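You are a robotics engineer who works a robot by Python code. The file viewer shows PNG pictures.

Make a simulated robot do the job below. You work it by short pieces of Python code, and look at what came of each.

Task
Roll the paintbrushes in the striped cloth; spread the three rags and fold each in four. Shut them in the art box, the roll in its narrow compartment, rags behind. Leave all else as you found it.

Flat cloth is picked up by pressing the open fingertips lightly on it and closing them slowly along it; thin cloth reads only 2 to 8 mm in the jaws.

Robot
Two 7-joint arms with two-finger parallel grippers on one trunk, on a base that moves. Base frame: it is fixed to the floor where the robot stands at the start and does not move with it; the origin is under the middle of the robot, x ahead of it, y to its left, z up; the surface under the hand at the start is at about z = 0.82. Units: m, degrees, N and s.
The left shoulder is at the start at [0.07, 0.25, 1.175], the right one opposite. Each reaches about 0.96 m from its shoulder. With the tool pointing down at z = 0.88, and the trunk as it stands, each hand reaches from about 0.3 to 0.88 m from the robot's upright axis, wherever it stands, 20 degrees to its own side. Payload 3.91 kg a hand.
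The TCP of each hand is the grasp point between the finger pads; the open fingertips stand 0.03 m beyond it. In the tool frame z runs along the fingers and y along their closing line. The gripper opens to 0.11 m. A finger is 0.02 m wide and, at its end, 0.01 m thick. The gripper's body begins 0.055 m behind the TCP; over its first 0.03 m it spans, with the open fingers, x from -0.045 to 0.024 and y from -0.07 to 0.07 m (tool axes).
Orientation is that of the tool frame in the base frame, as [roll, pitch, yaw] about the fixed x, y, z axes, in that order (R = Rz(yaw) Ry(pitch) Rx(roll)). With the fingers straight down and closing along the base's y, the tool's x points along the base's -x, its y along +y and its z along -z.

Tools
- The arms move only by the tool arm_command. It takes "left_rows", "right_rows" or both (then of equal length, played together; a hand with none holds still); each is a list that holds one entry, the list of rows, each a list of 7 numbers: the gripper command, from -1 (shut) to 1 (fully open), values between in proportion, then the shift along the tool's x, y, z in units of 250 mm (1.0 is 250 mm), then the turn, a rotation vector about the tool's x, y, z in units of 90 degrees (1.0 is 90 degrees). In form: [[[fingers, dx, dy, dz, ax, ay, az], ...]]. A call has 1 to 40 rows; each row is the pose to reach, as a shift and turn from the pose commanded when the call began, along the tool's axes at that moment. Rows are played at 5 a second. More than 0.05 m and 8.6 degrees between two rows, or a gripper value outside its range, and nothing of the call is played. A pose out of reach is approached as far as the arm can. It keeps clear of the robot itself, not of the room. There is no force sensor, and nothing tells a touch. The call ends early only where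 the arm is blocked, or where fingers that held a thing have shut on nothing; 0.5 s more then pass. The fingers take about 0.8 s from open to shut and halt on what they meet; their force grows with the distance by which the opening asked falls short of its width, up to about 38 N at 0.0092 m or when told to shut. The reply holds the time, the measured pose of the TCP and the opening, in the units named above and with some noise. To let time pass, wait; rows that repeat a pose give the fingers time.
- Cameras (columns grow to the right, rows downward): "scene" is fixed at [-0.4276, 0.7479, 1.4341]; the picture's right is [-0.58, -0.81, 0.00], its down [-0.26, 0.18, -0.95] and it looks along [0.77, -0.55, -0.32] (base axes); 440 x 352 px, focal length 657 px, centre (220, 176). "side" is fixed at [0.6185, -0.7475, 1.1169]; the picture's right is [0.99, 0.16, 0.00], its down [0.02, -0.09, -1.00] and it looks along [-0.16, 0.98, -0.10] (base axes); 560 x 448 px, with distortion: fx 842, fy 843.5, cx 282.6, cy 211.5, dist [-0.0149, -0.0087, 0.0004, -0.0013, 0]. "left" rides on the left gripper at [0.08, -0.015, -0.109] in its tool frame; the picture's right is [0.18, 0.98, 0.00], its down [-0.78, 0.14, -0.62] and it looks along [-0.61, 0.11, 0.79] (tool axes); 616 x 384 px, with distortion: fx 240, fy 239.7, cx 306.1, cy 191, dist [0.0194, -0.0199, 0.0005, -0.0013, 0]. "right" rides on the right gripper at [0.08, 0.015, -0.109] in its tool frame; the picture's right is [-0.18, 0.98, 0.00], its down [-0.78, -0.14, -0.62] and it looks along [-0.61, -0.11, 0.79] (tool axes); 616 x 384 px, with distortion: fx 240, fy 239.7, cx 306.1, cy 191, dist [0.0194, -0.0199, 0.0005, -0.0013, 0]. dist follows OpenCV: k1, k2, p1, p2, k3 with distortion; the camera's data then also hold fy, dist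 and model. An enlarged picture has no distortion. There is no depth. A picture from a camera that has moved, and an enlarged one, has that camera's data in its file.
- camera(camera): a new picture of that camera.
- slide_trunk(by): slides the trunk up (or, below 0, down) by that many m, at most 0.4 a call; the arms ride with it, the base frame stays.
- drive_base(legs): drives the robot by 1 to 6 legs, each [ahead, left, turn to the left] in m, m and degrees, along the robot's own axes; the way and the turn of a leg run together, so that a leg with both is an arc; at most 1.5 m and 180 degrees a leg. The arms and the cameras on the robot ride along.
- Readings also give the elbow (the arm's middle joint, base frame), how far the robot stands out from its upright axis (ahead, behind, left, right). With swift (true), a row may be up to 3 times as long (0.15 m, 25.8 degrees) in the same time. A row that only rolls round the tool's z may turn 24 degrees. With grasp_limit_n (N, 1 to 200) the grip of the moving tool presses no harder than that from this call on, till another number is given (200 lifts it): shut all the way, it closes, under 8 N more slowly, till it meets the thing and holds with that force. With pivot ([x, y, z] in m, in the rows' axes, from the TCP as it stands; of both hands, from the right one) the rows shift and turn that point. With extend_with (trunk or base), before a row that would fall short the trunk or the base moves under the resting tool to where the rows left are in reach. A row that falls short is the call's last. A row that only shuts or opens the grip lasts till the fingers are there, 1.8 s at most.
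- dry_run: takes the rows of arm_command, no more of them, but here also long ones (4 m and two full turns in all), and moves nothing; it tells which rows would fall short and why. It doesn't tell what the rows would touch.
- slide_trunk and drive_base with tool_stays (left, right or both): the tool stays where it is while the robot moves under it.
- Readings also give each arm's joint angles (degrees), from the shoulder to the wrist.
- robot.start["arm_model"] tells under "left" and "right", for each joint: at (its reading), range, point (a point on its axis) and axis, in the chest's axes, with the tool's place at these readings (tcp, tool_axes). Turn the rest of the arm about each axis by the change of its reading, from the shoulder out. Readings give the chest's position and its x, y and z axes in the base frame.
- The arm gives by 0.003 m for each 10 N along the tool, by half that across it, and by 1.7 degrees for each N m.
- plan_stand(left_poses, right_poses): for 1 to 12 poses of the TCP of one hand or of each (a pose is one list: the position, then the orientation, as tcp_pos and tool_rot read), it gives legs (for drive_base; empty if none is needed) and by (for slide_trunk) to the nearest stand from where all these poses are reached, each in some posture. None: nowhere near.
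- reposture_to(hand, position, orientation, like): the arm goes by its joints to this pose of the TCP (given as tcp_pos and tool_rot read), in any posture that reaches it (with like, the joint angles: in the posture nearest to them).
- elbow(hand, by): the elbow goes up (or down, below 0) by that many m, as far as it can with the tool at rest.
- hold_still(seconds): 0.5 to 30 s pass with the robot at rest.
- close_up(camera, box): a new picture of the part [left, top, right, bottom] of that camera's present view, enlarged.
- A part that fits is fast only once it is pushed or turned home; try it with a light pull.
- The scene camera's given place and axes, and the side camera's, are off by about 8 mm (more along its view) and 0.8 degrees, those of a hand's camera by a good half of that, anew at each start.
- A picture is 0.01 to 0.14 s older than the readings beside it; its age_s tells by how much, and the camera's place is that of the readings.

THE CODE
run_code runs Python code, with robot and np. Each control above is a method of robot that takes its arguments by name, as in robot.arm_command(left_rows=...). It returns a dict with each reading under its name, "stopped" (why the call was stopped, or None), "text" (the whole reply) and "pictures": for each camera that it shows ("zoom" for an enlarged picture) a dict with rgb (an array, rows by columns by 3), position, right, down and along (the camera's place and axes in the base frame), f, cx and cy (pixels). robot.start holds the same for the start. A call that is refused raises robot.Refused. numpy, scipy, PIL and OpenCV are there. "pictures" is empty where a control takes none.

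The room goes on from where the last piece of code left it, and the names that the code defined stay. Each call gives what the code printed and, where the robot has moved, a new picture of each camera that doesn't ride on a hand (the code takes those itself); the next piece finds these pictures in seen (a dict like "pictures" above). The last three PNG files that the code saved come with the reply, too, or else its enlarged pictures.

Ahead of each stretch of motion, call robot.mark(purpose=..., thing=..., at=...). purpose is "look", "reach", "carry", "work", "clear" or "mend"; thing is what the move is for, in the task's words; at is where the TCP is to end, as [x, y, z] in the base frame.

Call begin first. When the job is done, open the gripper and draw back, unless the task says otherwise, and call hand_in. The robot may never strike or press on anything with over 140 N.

Request:
begin()

```text
The code runs in /workdir/runs/start0.
clock: 0.0
left_tcp_pos: [0.2052, 0.2381, 0.3285]
left_tool_rot: [179.0, 9.1, 168.7]
left_opening: 0.11
left_joint angles: [-22.2, 5.3, -10.2, 66.2, 0.0, -34.2, 0.4]
left_elbow: [-0.0619, 0.2839, 0.799]
right_tcp_pos: [0.5419, -0.0969, 1.1425]
right_tool_rot: [-179.9, -0.2, 179.5]
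right_opening: 0.11
right_joint angles: [98.1, 29.9, -76.4, 101.5, -79.2, 105.8, -105.6]
right_elbow: [0.4219, -0.4322, 1.23]
trunk travel left (down, up): [-0.61, 0.33]
robot x, y, heading: [-0.0025, -0.0005, -0.1]
stands out: [0.59, 0.29, 0.34, 0.5]
chest position: [0.0027, -0.0, 1.1752]
chest axes: [[1.0, 0.0, -0.0024], [0.0, 1.0, 0.0001], [0.0024, -0.0001, 1.0]]
at 0 s; pictures: scene, side
```

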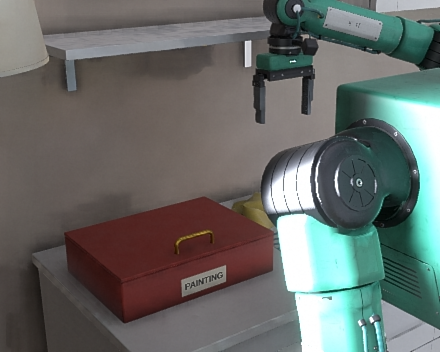

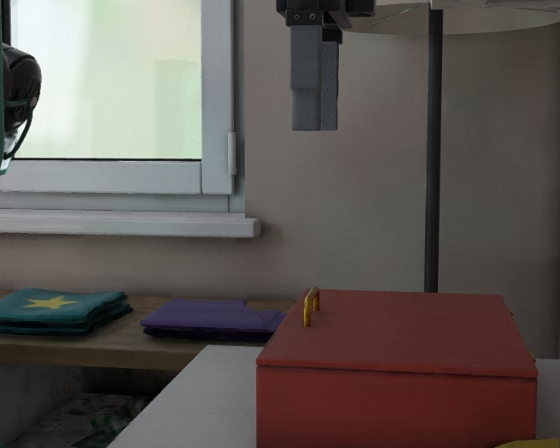

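```python
from PIL import Image
import json
print({k:v for k,v in robot.start.items() if k not in ('pictures','text')})
def save(p,name,scale=1):
    im=Image.fromarray(p['rgb'])
    if scale!=1: im=im.resize((int(im.width*scale),int(im.height*scale)),Image.LANCZOS)
    im.save(name)
r=robot.camera(camera='right'); pr=r['pictures']['right']; save(pr,'r0.png',2)
print({k:v for k,v in pr.items() if k!='rgb'})
r=robot.camera(camera='left'); pl=r['pictures']['left']; save(pl,'l0.png',2)
print(r['text'])
```

```text
{'stopped': None, 'clock': 0.0, 'left_tcp_pos': [0.2052, 0.2381, 0.3285], 'left_tool_rot': [179.0, 9.1, 168.7], 'left_opening': 0.11, 'left_joint angles': [-22.2, 5.3, -10.2, 66.2, 0.0, -34.2, 0.4], 'left_elbow': [-0.0619, 0.2839, 0.799], 'right_tcp_pos': [0.5419, -0.0969, 1.1425], 'right_tool_rot': [-179.9, -0.2, 179.5], 'right_opening': 0.11, 'right_joint angles': [98.1, 29.9, -76.4, 101.5, -79.2, 105.8, -105.6], 'right_elbow': [0.4219, -0.4322, 1.23], 'trunk travel left (down, up)': [-0.61, 0.33], 'robot x, y, heading': [-0.0025, -0.0005, -0.1], 'stands out': [0.59, 0.29, 0.34, 0.5], 'chest position': [0.0027, -0.0, 1.1752], 'chest axes': [[1.0, 0.0, -0.0024], [0.0, 1.0, 0.0001], [0.0024, -0.0001, 1.0]], 'arm_model': {'left': {'at': [-22.17, 5.33, -10.21, 66.21, 0.0, -34.22, 0.35], 'range': [[-66.0, 170.0], [-23.0, 147.0], [-147.0, 147.0], [2.0, 144.0], [-164.0, 164.0], [-115.0, 115.0], [-172.0, 172.0]], 'point': [[0.0672, 0.1745, 0.0005], [0.0672, 0.2501, 0.0005], [0.0224, 0.2613, -0.1103], [-0.0641, 0.2837, -0.3764], [0.0021, 0.2722, -0.4759], [0.1728, 0.241, -0.6581], [0.1817, 0.2401, -0.7124]], 'axis': [[0.0, -1.0, 0.0001], [0.9269, 0.0, -0.3752], [0.3736, -0.0928, 0.9229], [-0.1986, -0.9799, -0.0182], [-0.6784, 0.1241, 0.7242], [-0.1986, -0.9799, -0.0182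], [-0.1631, 0.0148, 0.9865]], 'slides': [False, False, False, False, False, False, False], 'tcp': [0.2038, 0.2381, -0.8456], 'tool_axes': [[-0.9676, 0.1929, -0.1629], [0.1927, 0.9811, 0.0172], [0.1631, -0.0148, -0.9865]]}, 'right': {'at': [98.1, 29.87, -76.38, 101.48, -79.2, 105.81, -105.59], 'range': [[-66.0, 170.0], [-23.0, 147.0], [-147.0, 147.0], [2.0, 144.0], [-164.0, 164.0], [-115.0, 115.0], [-172.0, 172.0]], 'point': [[0.0672, -0.1743, 0.0005], [0.0672, -0.2499, 0.0005], [0.1702, -0.3096, 0.0154], [0.4194, -0.4322, 0.0563], [0.4695, -0.3291, 0.0921], [0.5363, -0.0964, 0.1604], [0.5364, -0.0965, 0.1054]], 'axis': [[0.0, -1.0, 0.0001], [0.1433, -0.0001, -0.9897], [0.8582, -0.4981, 0.1243], [-0.2553, -0.204, 0.9451], [0.2657, 0.925, 0.2715], [-0.961, 0.2765, -0.0015], [0.0012, -0.0014, -1.0]], 'slides': [False, False, False, False, False, False, False], 'tcp': [0.5365, -0.0966, -0.0296], 'tool_axes': [[-1.0, 0.0081, -0.0012], [0.0081, 1.0, -0.0014], [0.0012, -0.0014, -1.0]]}}}
{'position': array([ 0.4634, -0.0806,  1.2527]), 'right': array([ 0.1862,  0.9825, -0.004 ]), 'down': array([ 0.7773, -0.1449,  0.6122]), 'along': array([ 0.601 , -0.1171, -0.7907]), 'f': 240.0, 'cx': 306.1, 'cy': 191.0, 'fy': 239.7, 'dist': array([ 0.0194, -0.0199,  0.0005, -0.0013,  0.    ]), 'model': 'radial', 'age_s': 0.027}
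taken
at 0 s; pictures: r0.png, l0.png
```

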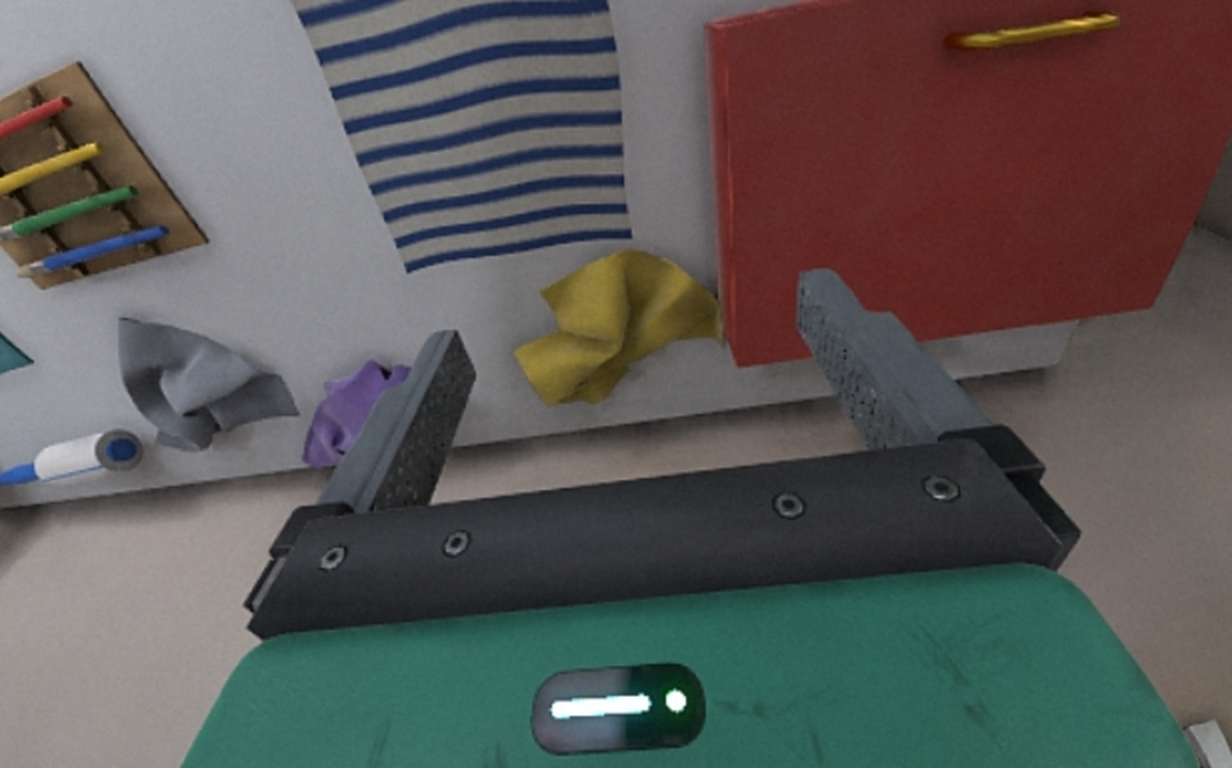

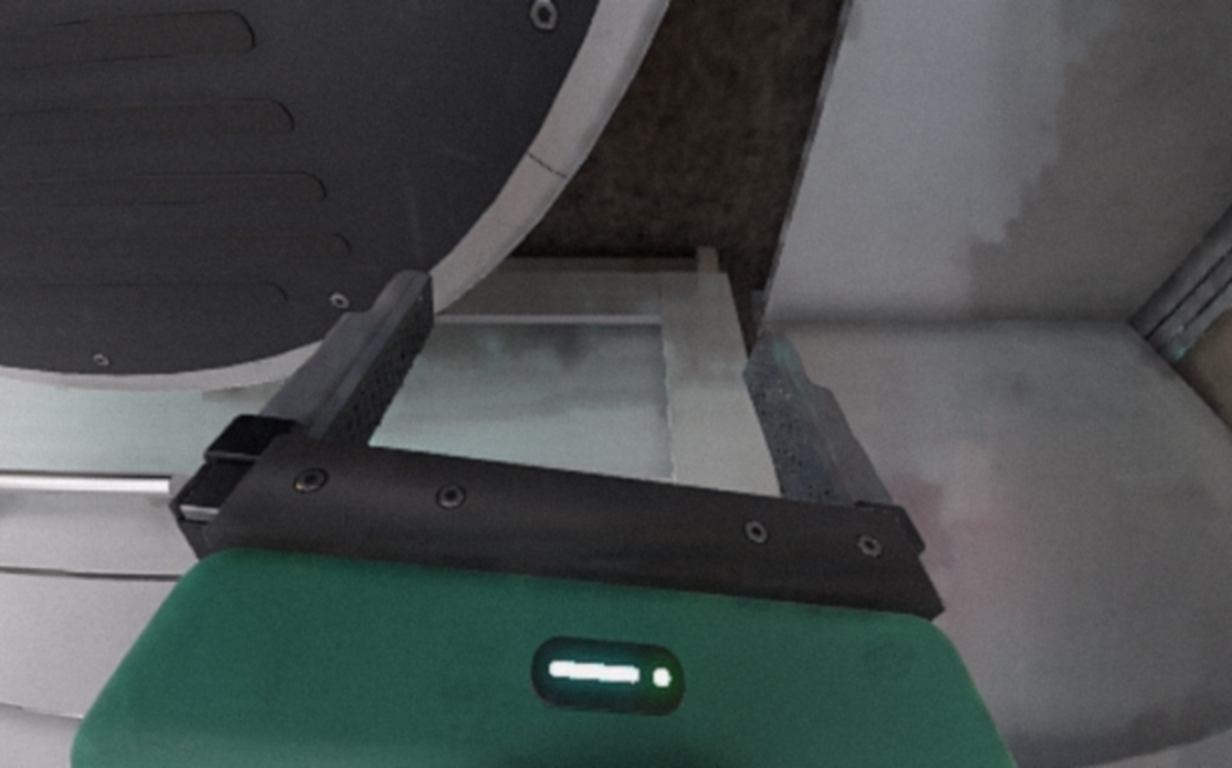

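```python
import cv2
from scipy.spatial.transform import Rotation as Rot
from PIL import ImageDraw
def camM(p):
    R=np.array([p['right'],p['down'],p['along']],float)
    u,s,vt=np.linalg.svd(R); R=u@vt
    K=np.array([[p['f'],0,p['cx']],[0,p.get('fy',p['f']),p['cy']],[0,0,1]],float)
    d=np.array(p.get('dist',np.zeros(5)),float) if p.get('dist') is not None else np.zeros(5)
    return R,np.array(p['position'],float),K,d
def proj(p,P):
    R,c,K,d=camM(p)
    P=np.atleast_2d(np.array(P,float))
    X=(P-c)@R.T
    x=X[:,0]/X[:,2]; y=X[:,1]/X[:,2]
    r2=x*x+y*y
    k1,k2,p1,p2,k3=d
    rad=1+k1*r2+k2*r2*r2+k3*r2**3
    xd=x*rad+2*p1*x*y+p2*(r2+2*x*x); yd=y*rad+p1*(r2+2*y*y)+2*p2*x*y
    uv=np.stack([K[0,0]*xd+K[0,2],K[1,1]*yd+K[1,2]],1)
    uv[(X[:,2]<=0.01)|(r2>3.2)]=-1e4
    return uv
def ray(p,u,v):
    R,c,K,d=camM(p)
    xy=cv2.undistortPointsIter(np.array([[[u,v]]],float),K,d,None,None,(cv2.TERM_CRITERIA_COUNT|cv2.TERM_CRITERIA_EPS,50,1e-9))[0,0]
    w=R.T@np.array([xy[0],xy[1],1]); return c,w/np.linalg.norm(w)
def onz(p,u,v,z):
    c,w=ray(p,u,v); return c+w*(z-c[2])/w[2]
def tri(obs):
    A=np.zeros((3,3));b=np.zeros(3);rs=[]
    for p,u,v in obs:
        c,w=ray(p,u,v);M=np.eye(3)-np.outer(w,w);A+=M;b+=M@c;rs.append((c,M))
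    X=np.linalg.solve(A,b)
    return X,[float(np.linalg.norm(M@(X-c))) for c,M in rs]
def ortho(p,name,xr,yr,z=0.82,ppm=1000,grid=0.05,marks=None):
    # image: up = +x, left = +y
    H=int(round((xr[1]-xr[0])*ppm));W=int(round((yr[1]-yr[0])*ppm))
    xs=xr[1]-(np.arange(H)+.5)/ppm; ys=yr[1]-(np.arange(W)+.5)/ppm
    XX,YY=np.meshgrid(xs,ys,indexing='ij')
    uv=proj(p,np.stack([XX.ravel(),YY.ravel(),np.full(XX.size,z)],1)).astype(np.float32)
    im=cv2.remap(p['rgb'],uv[:,0].reshape(H,W),uv[:,1].reshape(H,W),cv2.INTER_CUBIC)
    raw=im.copy()
    I=Image.fromarray(im);D=ImageDraw.Draw(I,'RGBA')
    if grid:
        for x in np.arange(np.ceil(xr[0]/grid)*grid,xr[1]+1e-9,grid):
            v=(xr[1]-x)*ppm;D.line([(0,v),(W,v)],fill=(0,255,255,60));D.text((2,v),'%.2f'%x,fill=(255,255,0,255))
        for y in np.arange(np.ceil(yr[0]/grid)*grid,yr[1]+1e-9,grid):
            u=(yr[1]-y)*ppm;D.line([(u,0),(u,H)],fill=(0,255,255,60));D.text((u+1,2),'%.2f'%y,fill=(255,255,0,255))
    if marks is not None:
        for m in marks:
            u=(yr[1]-m[1])*ppm;v=(xr[1]-m[0])*ppm;D.ellipse([u-3,v-3,u+3,v+3],outline=(255,0,0,255))
    if name: I.save(name)
    return raw
ortho(pr,'o0.png',(0.35,1.1),(-0.95,0.55),ppm=1000)
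s0=robot.start['pictures']
print({k:v for k,v in s0['scene'].items() if k!='rgb'},{k:v for k,v in s0['side'].items() if k!='rgb'})
r=robot.close_up(camera='scene',box=[20,160,300,352]); save(r['pictures']['zoom'],'z1.png',2)
r=robot.close_up(camera='side',box=[240,220,560,448]); save(r['pictures']['zoom'],'z2.png',2)
```

```text
{'position': array([-0.4276,  0.7479,  1.4341]), 'right': array([-0.5823, -0.813 ,  0.    ]), 'down': array([-0.2577,  0.1845, -0.9484]), 'along': array([ 0.7711, -0.5523, -0.3169]), 'f': 656.8, 'cx': 220.0, 'cy': 176.0, 'age_s': 0.096} {'position': array([ 0.6185, -0.7475,  1.1169]), 'right': array([0.9871, 0.1604, 0.    ]), 'down': array([ 0.0154, -0.0946, -0.9954]), 'along': array([-0.1597,  0.9825, -0.0958]), 'f': 842.0, 'cx': 282.6, 'cy': 211.5, 'fy': 843.5, 'dist': array([-0.0149, -0.0087,  0.0004, -0.0013,  0.    ]), 'model': 'radial', 'age_s': 0.068}
at 0 s; pictures: o0.png, z1.png, z2.png
```

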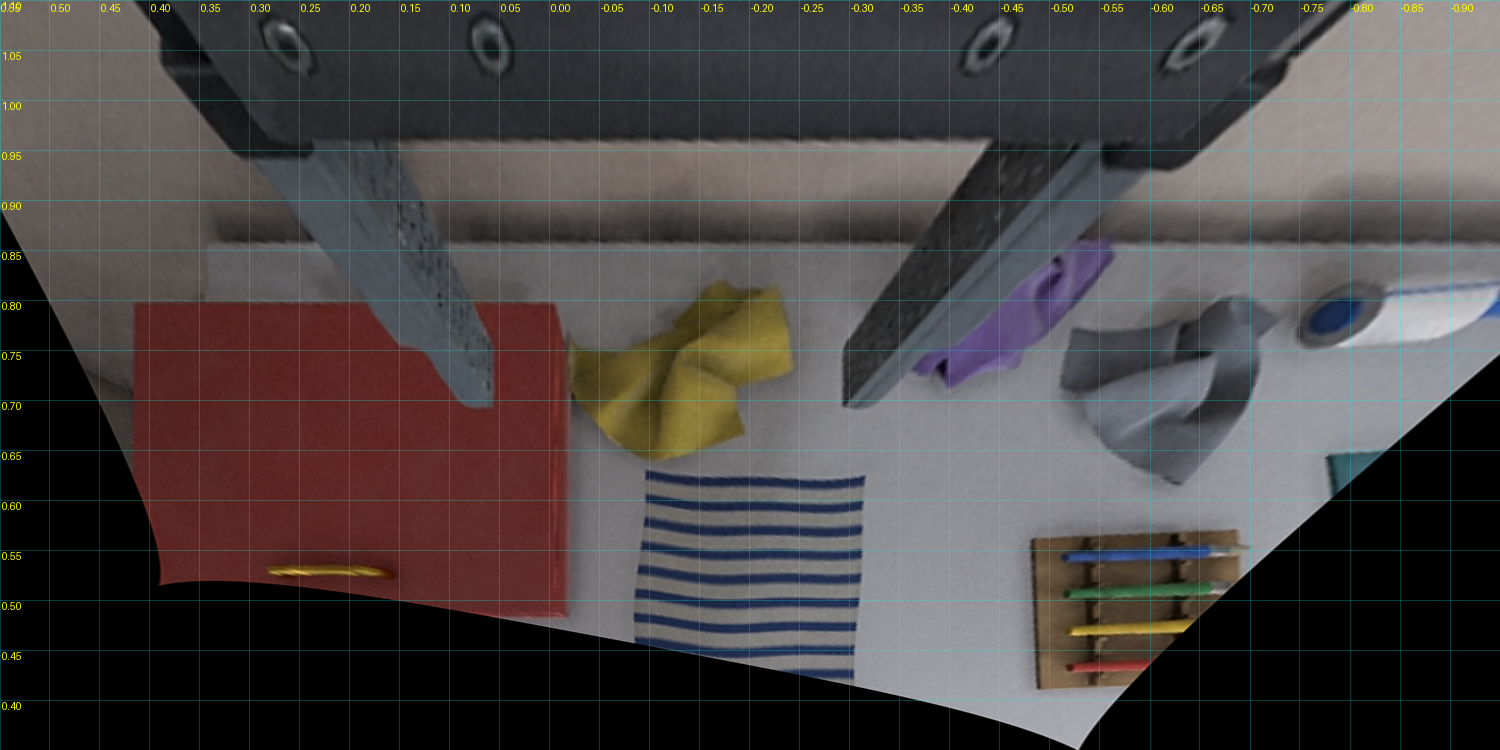

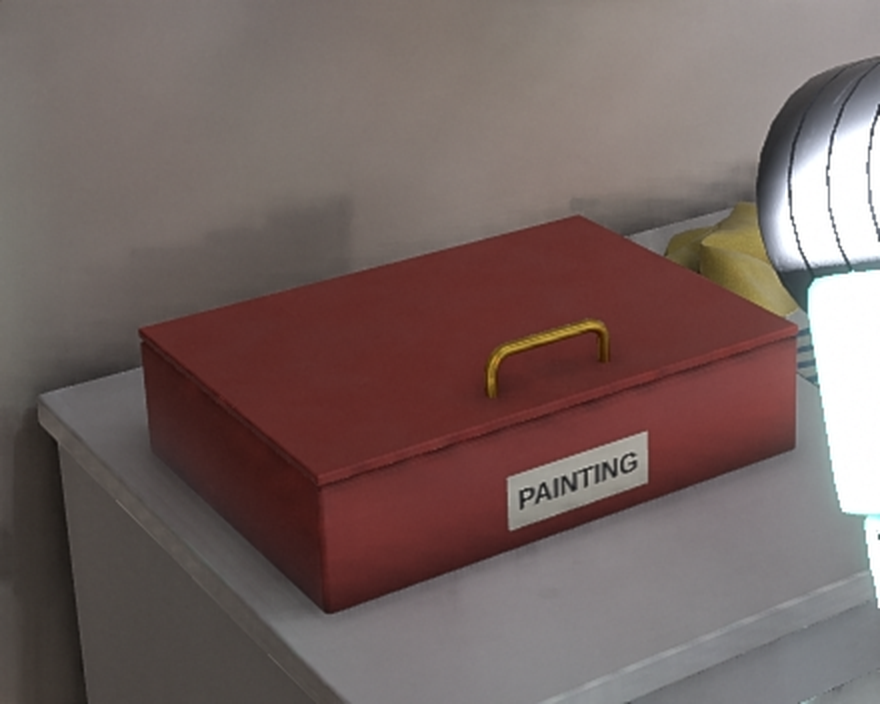

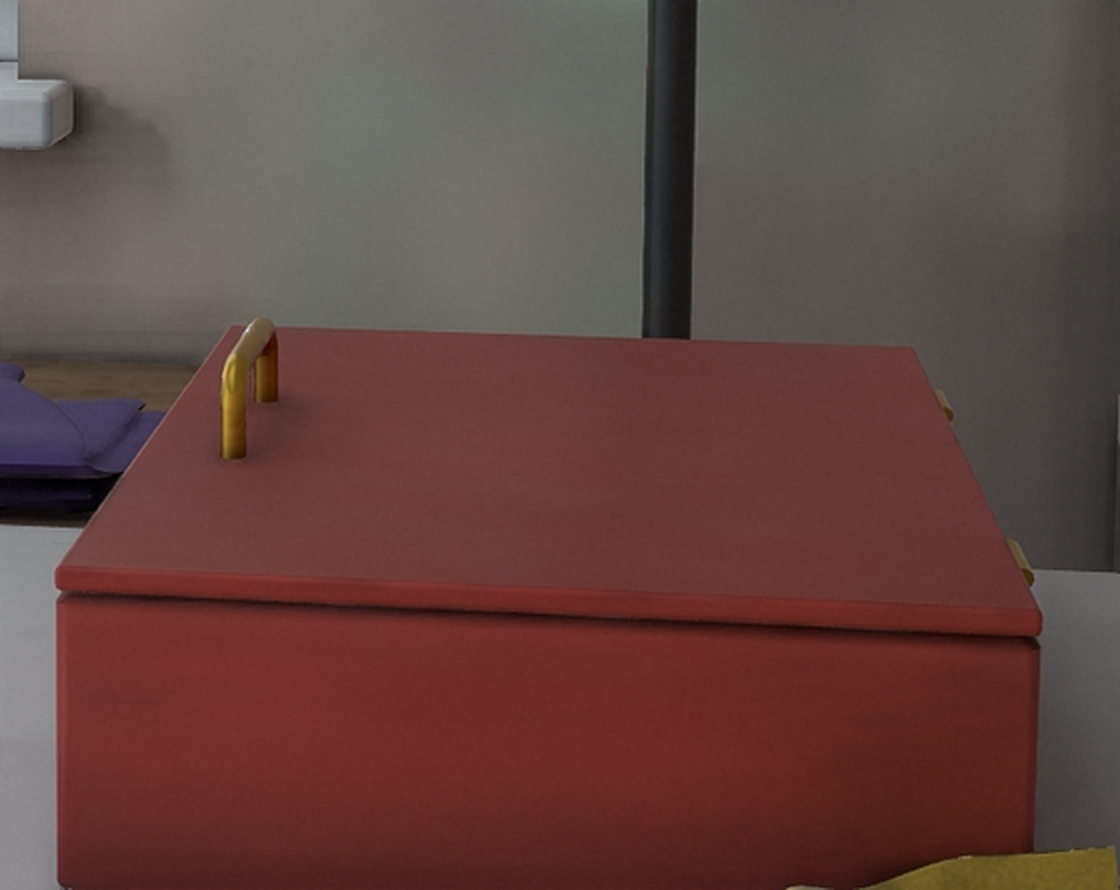

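```python
def zoom(cam,box,name=None,scale=1):
    r=robot.close_up(camera=cam,box=[float(b) for b in box]); p=r['pictures']['zoom']
    if name: save(p,name,scale)
    return p
za=zoom('right',[0,0,220,160],'za.png',2)
zb=zoom('right',[0,130,220,270],'zb.png',2)
zc=zoom('right',[140,0,400,220],'zc.png',2)
print(za['rgb'].shape,{k:v for k,v in za.items() if k!='rgb'})
```

```text
(385, 616, 3) {'position': array([ 0.4634, -0.0806,  1.2527]), 'right': array([ 0.1862,  0.9825, -0.004 ]), 'down': array([ 0.7773, -0.1449,  0.6122]), 'along': array([ 0.601 , -0.1171, -0.7907]), 'f': 511.5, 'cx': 758.3, 'cy': 450.8, 'age_s': 0.027}
at 0 s; pictures: za.png, zb.png, zc.png
```

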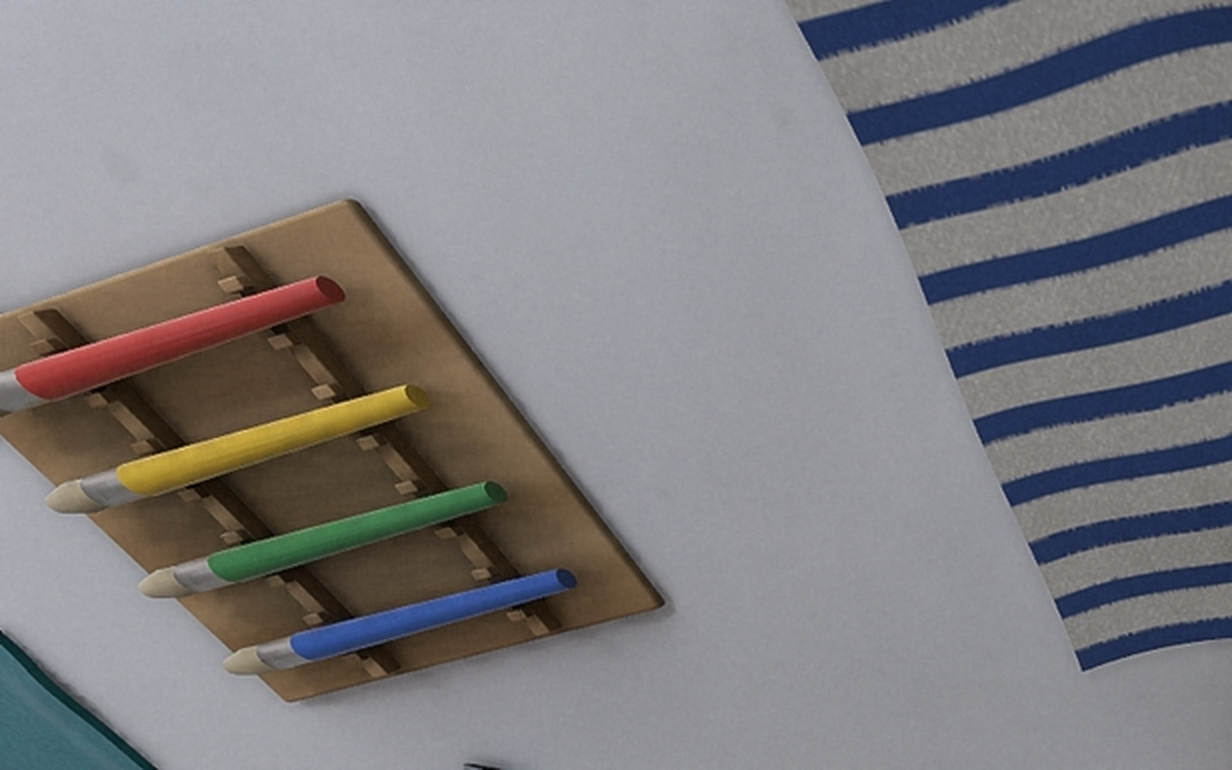

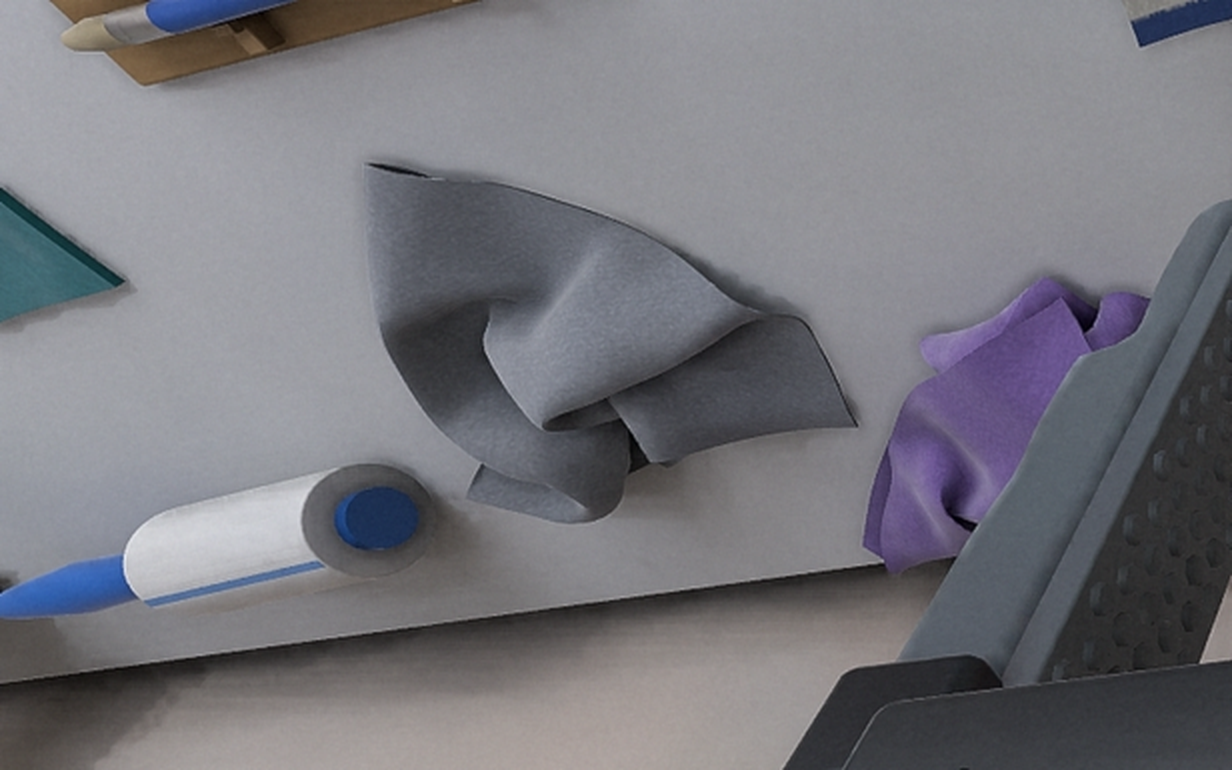

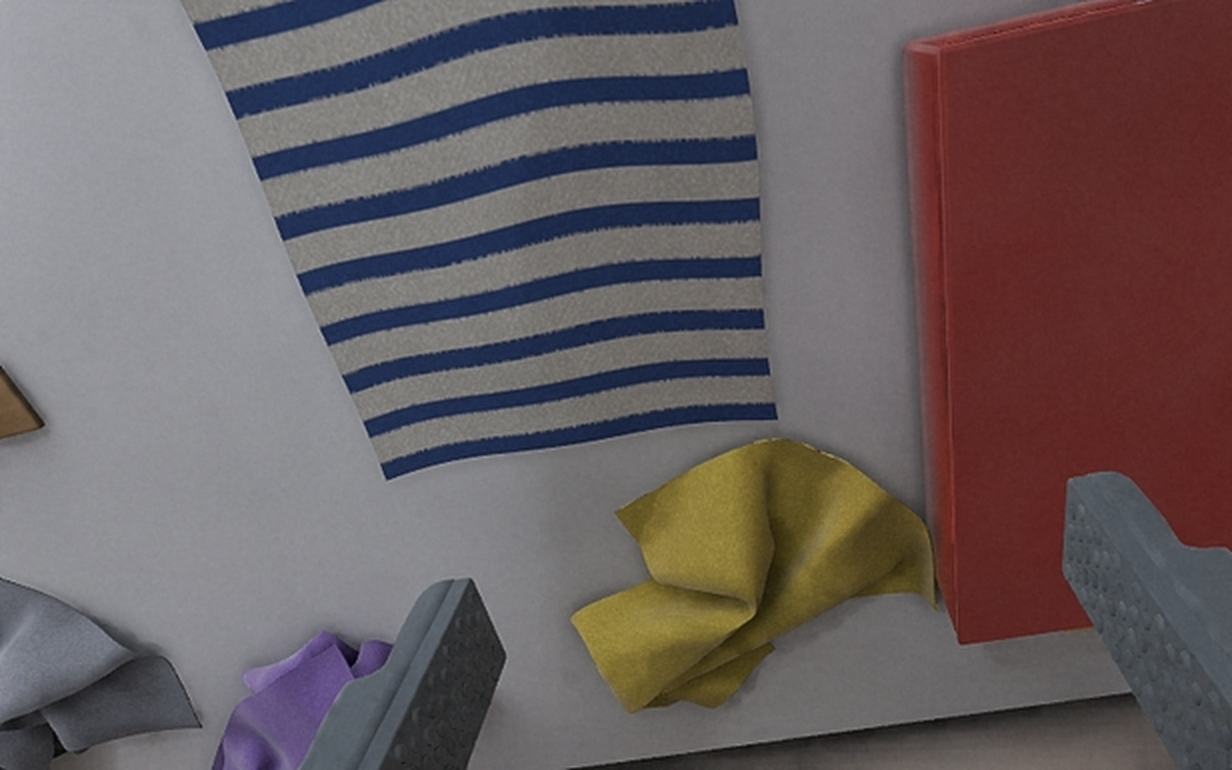

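```python
z1=zoom('scene',[20,160,300,352]); z2=zoom('side',[240,220,560,448])
sc=s0['scene']; sd=s0['side']
def h(u,v,s=2): return ((u+.5)/s-.5,(v+.5)/s-.5)
print('box front right top',tri([(z1,*h(797,324)),(z2,*h(57,566)),(pr,*h(712,24))]))
print('box back right top',tri([(z1,*h(579,215)),(z2,*h(1040,610)),(pr,*h(737,366))]))
print('box back left top',tri([(z1,*h(138,329)),(z2,*h(915,347)),(pr,*h(1154,308))]))
print('box front left top',tri([(z1,*h(319,476)),(z2,*h(232,326))]))
print('handle right foot',tri([(z1,*h(604,361)),(z2,*h(233,456)),(pr,*h(951,42))]))
print('handle left foot',tri([(z1,*h(492,396)),(z2,*h(267,399))]))
print('handle top mid',tri([(z1,*h(547,336)),(z2,*h(250,342)),(pr,*h(1040,30))]))
print('box FL bottom',onz(z1,*h(329,612),0.82),'FR bottom',onz(z1,*h(795,448),0.82),'BL',onz(z1,*h(151,452),0.82))
print('table back left',onz(z1,*h(38,395),0.82),onz(pr,*h(1062,364),0.82))
print('table front edge',onz(z1,*h(560,690),0.82),onz(z1,*h(860,575),0.82))
for u,v in [(43,35),(66,51),(268,33),(268,17),(71,90),(248,67)]:
    c,w=ray(sc,u,v); print((u,v),[np.round(c+w*(x-c[0])/w[0],3) for x in (0.70,0.75,0.88)])
zz=zoom('scene',[0,0,330,130],'z3.png',2)
zoom('scene',[130,230,330,352],'z4.png',2);
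```

```text
box front right top (array([ 0.47922363, -0.03049913,  0.91965092]), [0.002558149124293102, 0.0028526862786558416, 0.0017325421404311907])
box back right top (array([ 0.71901275, -0.02637288,  0.91970007]), [0.004720734939854536, 0.004234990459330441, 0.004104099836792324])
box back left top (array([0.72180497, 0.30417831, 0.91751838]), [0.0006302696462201522, 0.0016025814394830182, 0.0014676313776075041])
box front left top (array([0.47895049, 0.30302039, 0.91681592]), [0.0006553733424181046, 0.0006553733424180989])
handle right foot (array([0.50822588, 0.09943611, 0.91959637]), [0.002794409383236288, 0.003918583552656185, 0.0052274461795679475])
handle left foot (array([0.50747839, 0.17565719, 0.91788781]), [0.0008877166055557766, 0.0008877166055558008])
handle top mid (array([0.50864018, 0.13568628, 0.94481342]), [0.001441695039742533, 0.0025492713164447906, 0.0012963634394906186])
box FL bottom [0.49975022 0.29141978 0.82      ] FR bottom [ 0.50357298 -0.05298744  0.82      ] BL [0.74423945 0.29298253 0.82      ]
table back left [0.87160861 0.32163032 0.82      ] [0.85746907 0.34776906 0.82      ]
table front edge [0.35939355 0.2290068  0.82      ] [0.35633414 0.02125419 0.82      ]
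(43, 35) [array([0.7  , 0.32 , 1.304]), array([0.75 , 0.301, 1.298]), array([0.88 , 0.252, 1.283])]
(66, 51) [array([0.7  , 0.28 , 1.273]), array([0.75 , 0.259, 1.266]), array([0.88 , 0.206, 1.248])]
(268, 33) [array([ 0.7  , -0.189,  1.275]), array([ 0.75 , -0.23 ,  1.268]), array([ 0.88 , -0.338,  1.25 ])]
(268, 17) [array([ 0.7  , -0.188,  1.31 ]), array([ 0.75 , -0.229,  1.304]), array([ 0.88 , -0.337,  1.29 ])]
(71, 90) [array([0.7  , 0.276, 1.202]), array([0.75 , 0.255, 1.192]), array([0.88 , 0.201, 1.165])]
(248, 67) [array([ 0.7  , -0.135,  1.206]), array([ 0.75 , -0.174,  1.196]), array([ 0.88 , -0.276,  1.17 ])]
at 0 s; pictures: z3.png, z4.png
```

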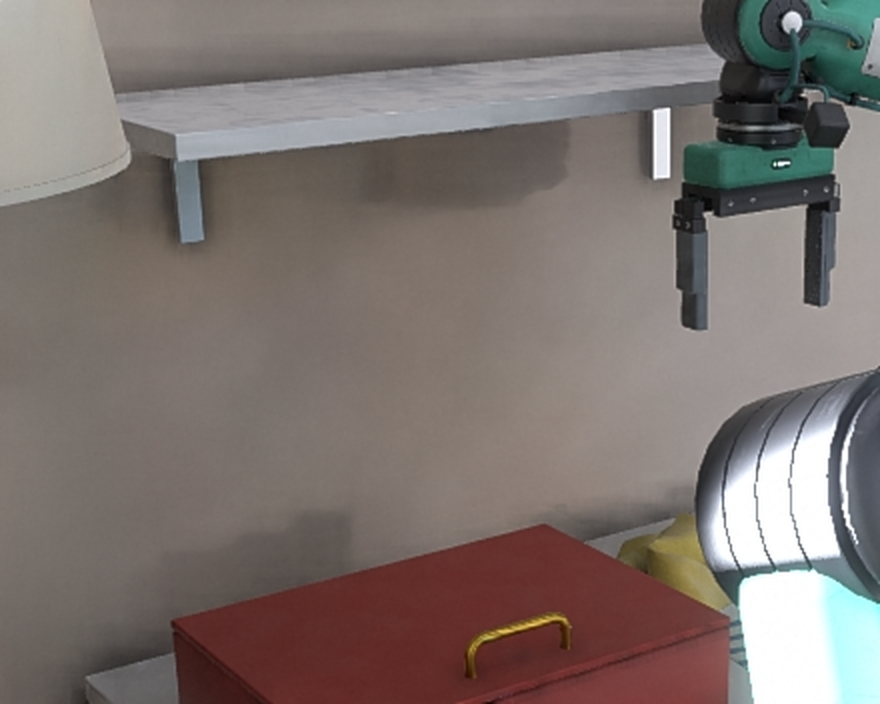

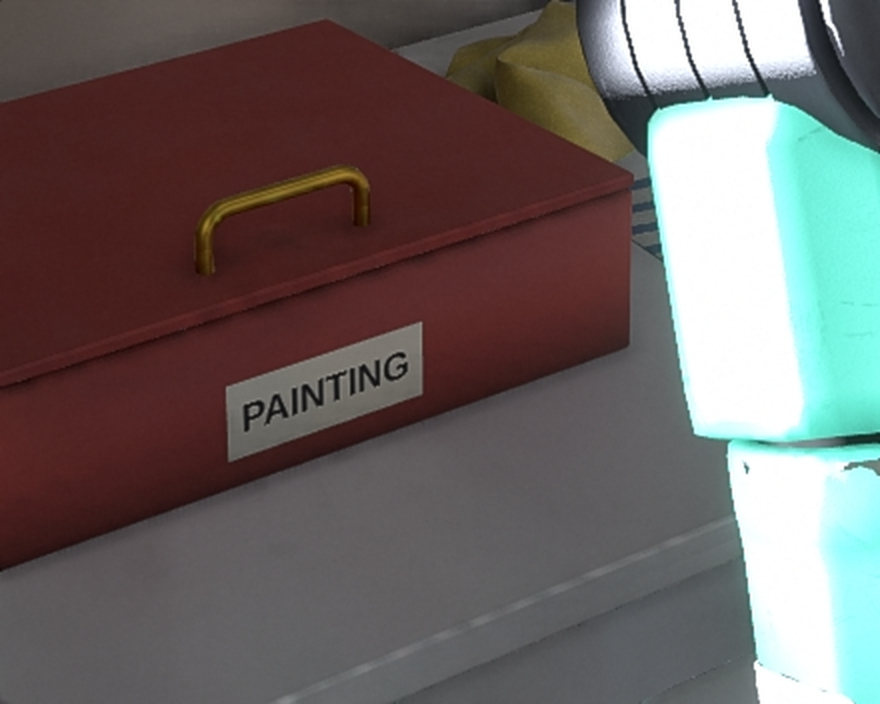

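```python
from scipy.spatial.transform import Slerp
from scipy.interpolate import PchipInterpolator, CubicSpline
def E(rpy): return Rot.from_euler('xyz',rpy,degrees=True)
def Rax(ax,deg):
    v={'x':[1,0,0],'y':[0,1,0],'z':[0,0,1]}[ax] if isinstance(ax,str) else np.array(ax,float)/np.linalg.norm(ax)
    return Rot.from_rotvec(np.radians(deg)*np.array(v,float))
DOWN=E([180,0,180])
def O(yaw=0,px=0,py=0):
    # yaw about base z from the standard down pose; px>0: fingers point toward +x ; py>0: fingers point toward +y
    return Rax('y',-px)*Rax('x',py)*Rax('z',yaw)*DOWN
st=robot.start
CMD={s:dict(p=np.array(st[s+'_tcp_pos'],float),R=E(st[s+'_tool_rot']),w=0.11) for s in('left','right')}
LAST=dict(st)
def gcmd(w): return float(np.clip(2*w/0.11-1,-1,1))
def rows_of(s,traj):
    c=CMD[s];out=[]
    for p,R,w in traj:
        d=c['R'].inv().apply(np.array(p)-c['p'])/0.25
        a=(c['R'].inv()*R).as_rotvec()/(np.pi/2)
        out.append([gcmd(w)]+[float(x) for x in d]+[float(x) for x in a])
    return out
def plan(s,wps,v=0.04,va=7.5,n=None,start=None,ease=True):
    """wps: list of (p,R,w) (None keeps); smooth path through them; v m/row, va deg/row"""
    c=start or (CMD[s]['p'],CMD[s]['R'],CMD[s]['w'])
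    P=[np.array(c[0],float)];Rs=[c[1]];W=[c[2]]
    for p,R,w in wps:
        P.append(P[-1] if p is None else np.array(p,float));Rs.append(Rs[-1] if R is None else R);W.append(W[-1] if w is None else w)
    T=[0]
    for i in range(1,len(P)):
        T.append(T[-1]+max(np.linalg.norm(P[i]-P[i-1])/v,np.degrees((Rs[i-1].inv()*Rs[i]).magnitude())/va,abs(W[i]-W[i-1])/0.03,0.3))
    T=np.array(T);fp=PchipInterpolator(T,np.array(P));fr=Slerp(T,Rot.concatenate(Rs))
    tt=np.linspace(0,T[-1],600);pp=fp(tt);rr=fr(tt);ww=np.interp(tt,T,W)
    ds=np.maximum.reduce([np.linalg.norm(np.diff(pp,axis=0),axis=1)/v,np.degrees((rr[:-1].inv()*rr[1:]).magnitude())/va,np.abs(np.diff(ww))/0.03,np.full(599,1e-6)])
    S=np.r_[0,np.cumsum(ds)]
    N=n or max(1,int(np.ceil(S[-1]+(1.0 if ease and S[-1]>1 else 0))))
    if ease and N>=3:
        sp=np.ones(N);sp[0]=0.55;sp[-1]=0.45
        u=np.cumsum(sp)/sp.sum()
    else: u=np.arange(1,N+1)/N
    ts=np.clip(np.interp(u*S[-1],S,tt),0,T[-1])
    return [(fp(t),fr(t),float(np.interp(t,T,W))) for t in ts]
def brief(r):
    o=[]
    for s in('left','right'):
        o.append('%s p%s rot%s w%.4f err(mm)%s q%s'%(s[0],r[s+'_tcp_pos'],r[s+'_tool_rot'],r[s+'_opening'],np.round(1000*(np.array(r[s+'_tcp_pos'])-CMD[s]['p']),1),np.round(r[s+'_joint angles']).astype(int).tolist()))
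    return 't=%.1f stop=%s\n  '%(r['clock'],r['stopped'])+'\n  '.join(o)
def pad(L,Rr):
    if L and Rr:
        n=max(len(L),len(Rr));L=L+[L[-1]]*(n-len(L));Rr=Rr+[Rr[-1]]*(n-len(Rr))
    return L,Rr
def sync(s,r=None):
    r=r or LAST
    CMD[s]['p']=np.array(r[s+'_tcp_pos'],float);CMD[s]['R']=E(r[s+'_tool_rot'])
class Stop(Exception): pass
def play(L=None,R=None,quiet=False,**kw):
    global LAST
    L,R=pad(L,R);n=len(L or R)
    nchunk=int(np.ceil(n/40));m=int(np.ceil(n/nchunk))
    for i in range(0,n,m):
        a={}
        if L:a['left_rows']=[rows_of('left',L[i:i+m])]
        if R:a['right_rows']=[rows_of('right',R[i:i+m])]
        r=robot.arm_command(**a,**kw);LAST=r
        for s,t in(('left',L),('right',R)):
            if t:
                p,Rr,w=t[i:i+m][-1];CMD[s].update(p=np.array(p,float),R=Rr,w=w)
        if r['stopped']:
            print(brief(r));print(r['text']);raise Stop(r['stopped'])
    if not quiet:print(brief(r))
    return r
def dry(L=None,R=None):
    L,R=pad(L,R);a={}
    def sub(t):
        if len(t)<=40:return t
        return [t[i] for i in np.round(np.linspace(0,len(t)-1,40)).astype(int)]
    if L:a['left_rows']=[rows_of('left',sub(L))]
    if R:a['right_rows']=[rows_of('right',sub(R))]
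    r=robot.dry_run(**a);print(r['text']);return r
def pic(cam,name=None,scale=2):
    p=robot.camera(camera=cam)['pictures'][cam]
    if name:save(p,name,scale)
    return p
# shelf
for wx in (0.87,0.89,0.91):
    def onx(p,u,v,x):
        c,w=ray(p,u,v);return c+w*(x-c[0])/w[0]
    b=onx(zz,*h(400,71),wx); print(wx,'back edge',b,'front-left top',onz(zz,*h(176,134),b[2]),'front',onz(zz,*h(700,82),b[2]))
zoom('side',[380,0,560,100],'z3.png',2)
for yaw in (90,-90):
    print(O(yaw).as_matrix().round(2))
    d=dry(R=plan('right',[([0.44,-0.57,0.87],O(yaw),0.035)]))
print(d.keys())
```

```text
0.87 back edge [0.87       0.00965941 1.28726918] front-left top [0.61307136 0.31641752 1.28726918] front [ 0.65852016 -0.13893164  1.28726918]
0.89 back edge [ 0.89       -0.00171914  1.28500606] front-left top [0.6291113  0.30976705 1.28500606] front [ 0.67526061 -0.15260044  1.28500606]
0.91 back edge [ 0.91       -0.01309769  1.28274295] front-left top [0.64515124 0.30311658 1.28274295] front [ 0.69200105 -0.16626924  1.28274295]
[[-0. -1. -0.]
 [-1.  0.  0.]
 [ 0.  0. -1.]]
right hand would fall short: row 8, 9, 10, 11, 12, 13, 14, 15 (row 8: joint 7 at its end (1 is at the shoulder); short by 0.023 m and 4.0 degrees; another posture of the arm reaches the last pose; with extend_with the robot looks for a place from which the rows are in reach)
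[[-0.  1.  0.]
 [ 1.  0.  0.]
 [ 0.  0. -1.]]
every row is in reach
dict_keys(['stopped', 'text', 'every row is in reach', 'pictures'])
at 0 s; pictures: scene, side, z3.png
```

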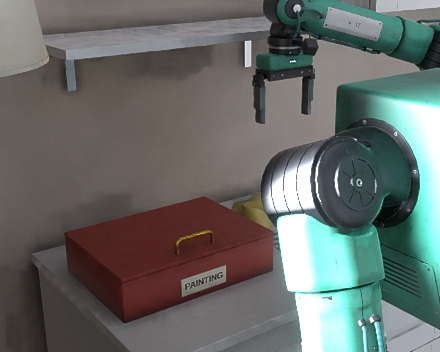

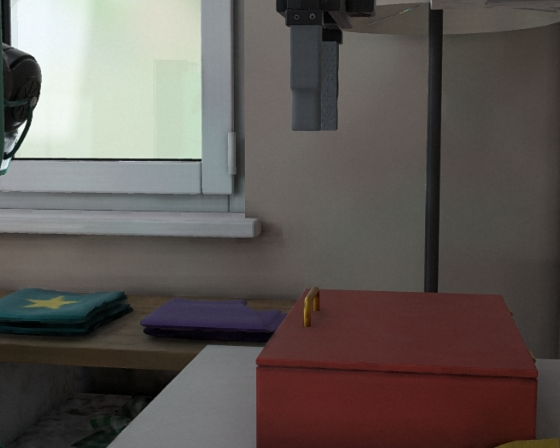

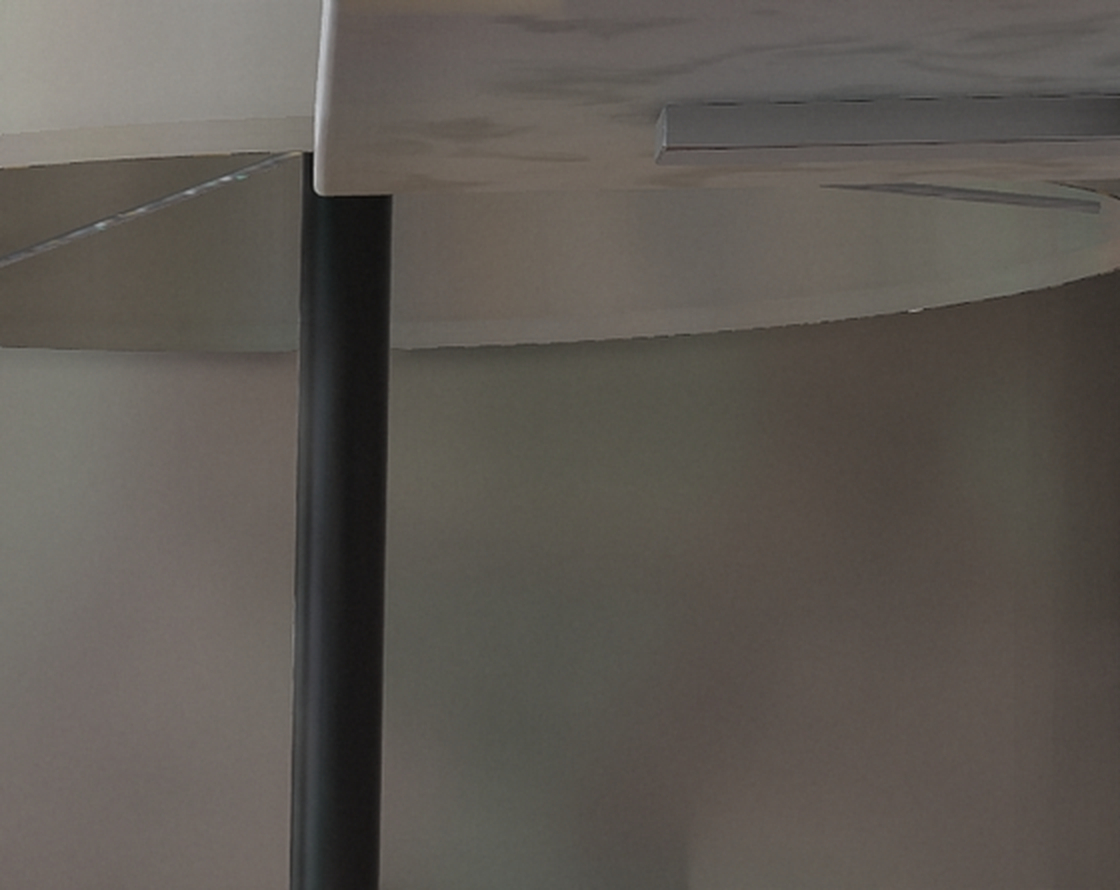

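```python
zs=zoom('side',[380,0,560,100])
print('shelf FL bottom',tri([(zs,*h(322,194)),(zz,*h(176,160))]))
from scipy.optimize import least_squares
AM=st['arm_model']
def fk(s,q,r=None):
    r=r or LAST
    m=AM[s];C=np.array(r['chest axes']).T;c0=np.array(r['chest position'])
    Rm=np.eye(3);t=np.zeros(3);pts=[]
    for i in range(7):
        p=np.array(m['point'][i]);a=np.array(m['axis'][i]);a=a/np.linalg.norm(a)
        pts.append(c0+C@(Rm@p+t))
        Ri=Rot.from_rotvec(a*np.radians(q[i]-m['at'][i])).as_matrix()
        t=t+Rm@(p-Ri@p);Rm=Rm@Ri
    tcp=c0+C@(Rm@np.array(m['tcp'])+t);T=C@Rm@np.array(m['tool_axes']).T
    return tcp,Rot.from_matrix(T),np.array(pts)
def ik(s,p,R,q0,wq=2e-4,qn=None):
    rg=np.array(AM[s]['range']);q0=np.clip(q0,rg[:,0]+1,rg[:,1]-1);qn=q0 if qn is None else np.array(qn)
    def f(q):
        t,T,_=fk(s,q)
        return np.r_[(t-p)*10,(T.inv()*R).as_rotvec()*2,wq*(q-qn)]
    o=least_squares(f,q0,bounds=(rg[:,0],rg[:,1]))
    return o.x,np.linalg.norm(o.fun[:6])
for s in('left','right'):
    t,T,pts=fk(s,st[s+'_joint angles']);print(t,T.as_euler('xyz',degrees=True))
q=np.array(st['right_joint angles'])
for p,R in [([0.44,-0.57,0.87],O(-90)),([0.42,-0.2,0.87],O(-90)),([0.42,-0.2,0.87],O(-90,50)),([0.42,-0.2,0.87],O(-90,-50)),([0.58,-0.2,0.87],O(-90,-50)),([0.42,-0.2,0.87],O(0)),([0.42,-0.2,0.87],O(90))]:
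    q1,e=ik('right',np.array(p),R,q);print(p,np.round(q1),round(e,4),fk('right',q1)[2][3].round(2))
for p,R in [([0.42,-0.2,0.87],O(-90,50)),([0.42,-0.2,0.87],O(-90,-50)),([0.58,-0.2,0.87],O(-90,-50))]:
    dry(R=plan('right',[([0.44,-0.57,0.87],O(-90),0.035),([0.42,-0.2,0.87],O(-90),None),(p,R,None)]))
```

```text
shelf FL bottom (array([0.63101529, 0.31049149, 1.26611393]), [0.0023888247067811925, 0.0023888247067810156])
[0.2040293  0.23788189 0.32903503] [179.06213046   9.22542533 168.80452899]
[ 0.53911397 -0.09680449  1.14416519] [-1.79916280e+02 -7.15415999e-02  1.79532715e+02]
[0.44, -0.57, 0.87] [ 78.  89. -96. 105. -95.  73. -74.] 0.0001 [ 0.09 -0.65  1.17]
[0.42, -0.2, 0.87] [  66.   52.  -83.  128. -109.   89.  -14.] 0.0002 [ 0.31 -0.55  1.07]
[0.42, -0.2, 0.87] [ 103.   29. -147.  143. -164.   86.   47.] 0.1818 [ 0.42 -0.43  1.24]
[0.42, -0.2, 0.87] [  79.   41. -103.   99.  -59.   99.  -33.] 0.0001 [ 0.38 -0.5   1.11]
[0.58, -0.2, 0.87] [ 77.  25. -95.  61. -65. 115. -49.] 0.0001 [ 0.43 -0.4   1.09]
[0.42, -0.2, 0.87] [  74.   52.  -92.  128. -107.   85. -103.] 0.0001 [ 0.32 -0.55  1.1 ]
[0.42, -0.2, 0.87] [ 118.   31. -147.  131. -104.   45. -172.] 0.1944 [ 0.39 -0.44  1.33]
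right hand would fall short: row 33, 34 (row 33: joint 4, 5 at its end (1 is at the shoulder); short by 0.0 m and 6.0 degrees; another posture of the arm reaches the last pose; with extend_with the robot looks for a place from which the rows are in reach)
every row is in reach
every row is in reach
at 0 s; pictures: scene, side, 017_zoom.png
```

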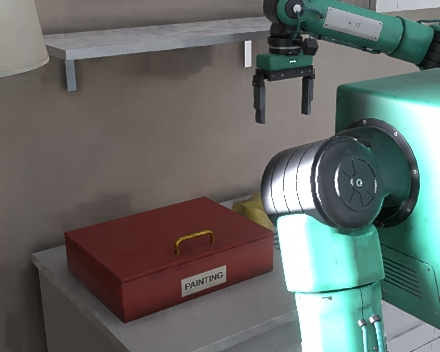

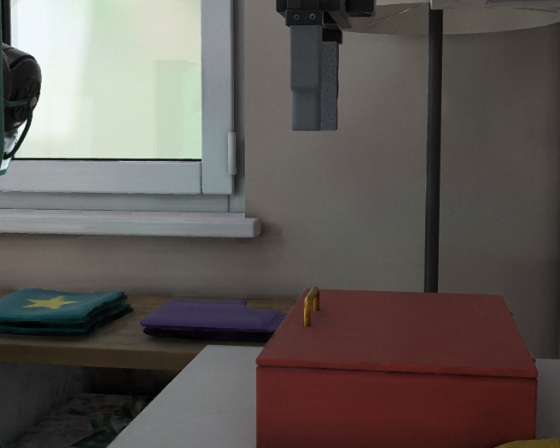

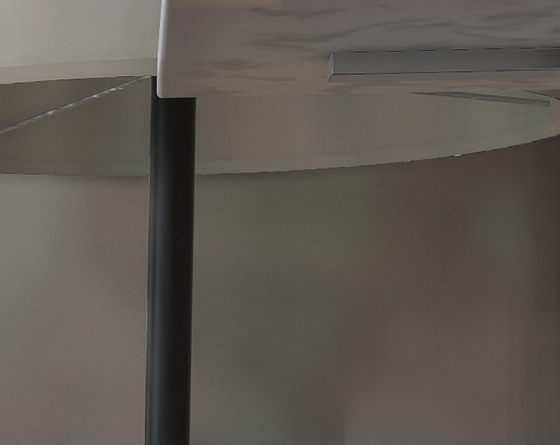

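```python
robot.mark(purpose='reach',thing='paintbrushes',at=[0.435,-0.575,0.87])
play(R=plan('right',[([0.48,-0.17,1.07],O(-70),0.08)]))
p1=pic('right','a.png')
ortho(p1,'b.png',(0.25,0.95),(-1.0,0.0),z=0.825,ppm=1200);
```

```text
t=3.5 stop=None
  l p[0.2054, 0.238, 0.3288] rot[179.0, 9.0, 168.7] w0.1100 err(mm)[ 0.2 -0.1  0.3] q[-22, 5, -10, 66, 0, -34, 0]
  r p[0.4794, -0.1696, 1.0713] rot[-179.8, -0.2, 110.3] w0.0800 err(mm)[-0.6  0.4  1.3] q[101, 45, -88, 119, -79, 94, -36]
at 3 s; pictures: scene, side, a.png, b.png
```

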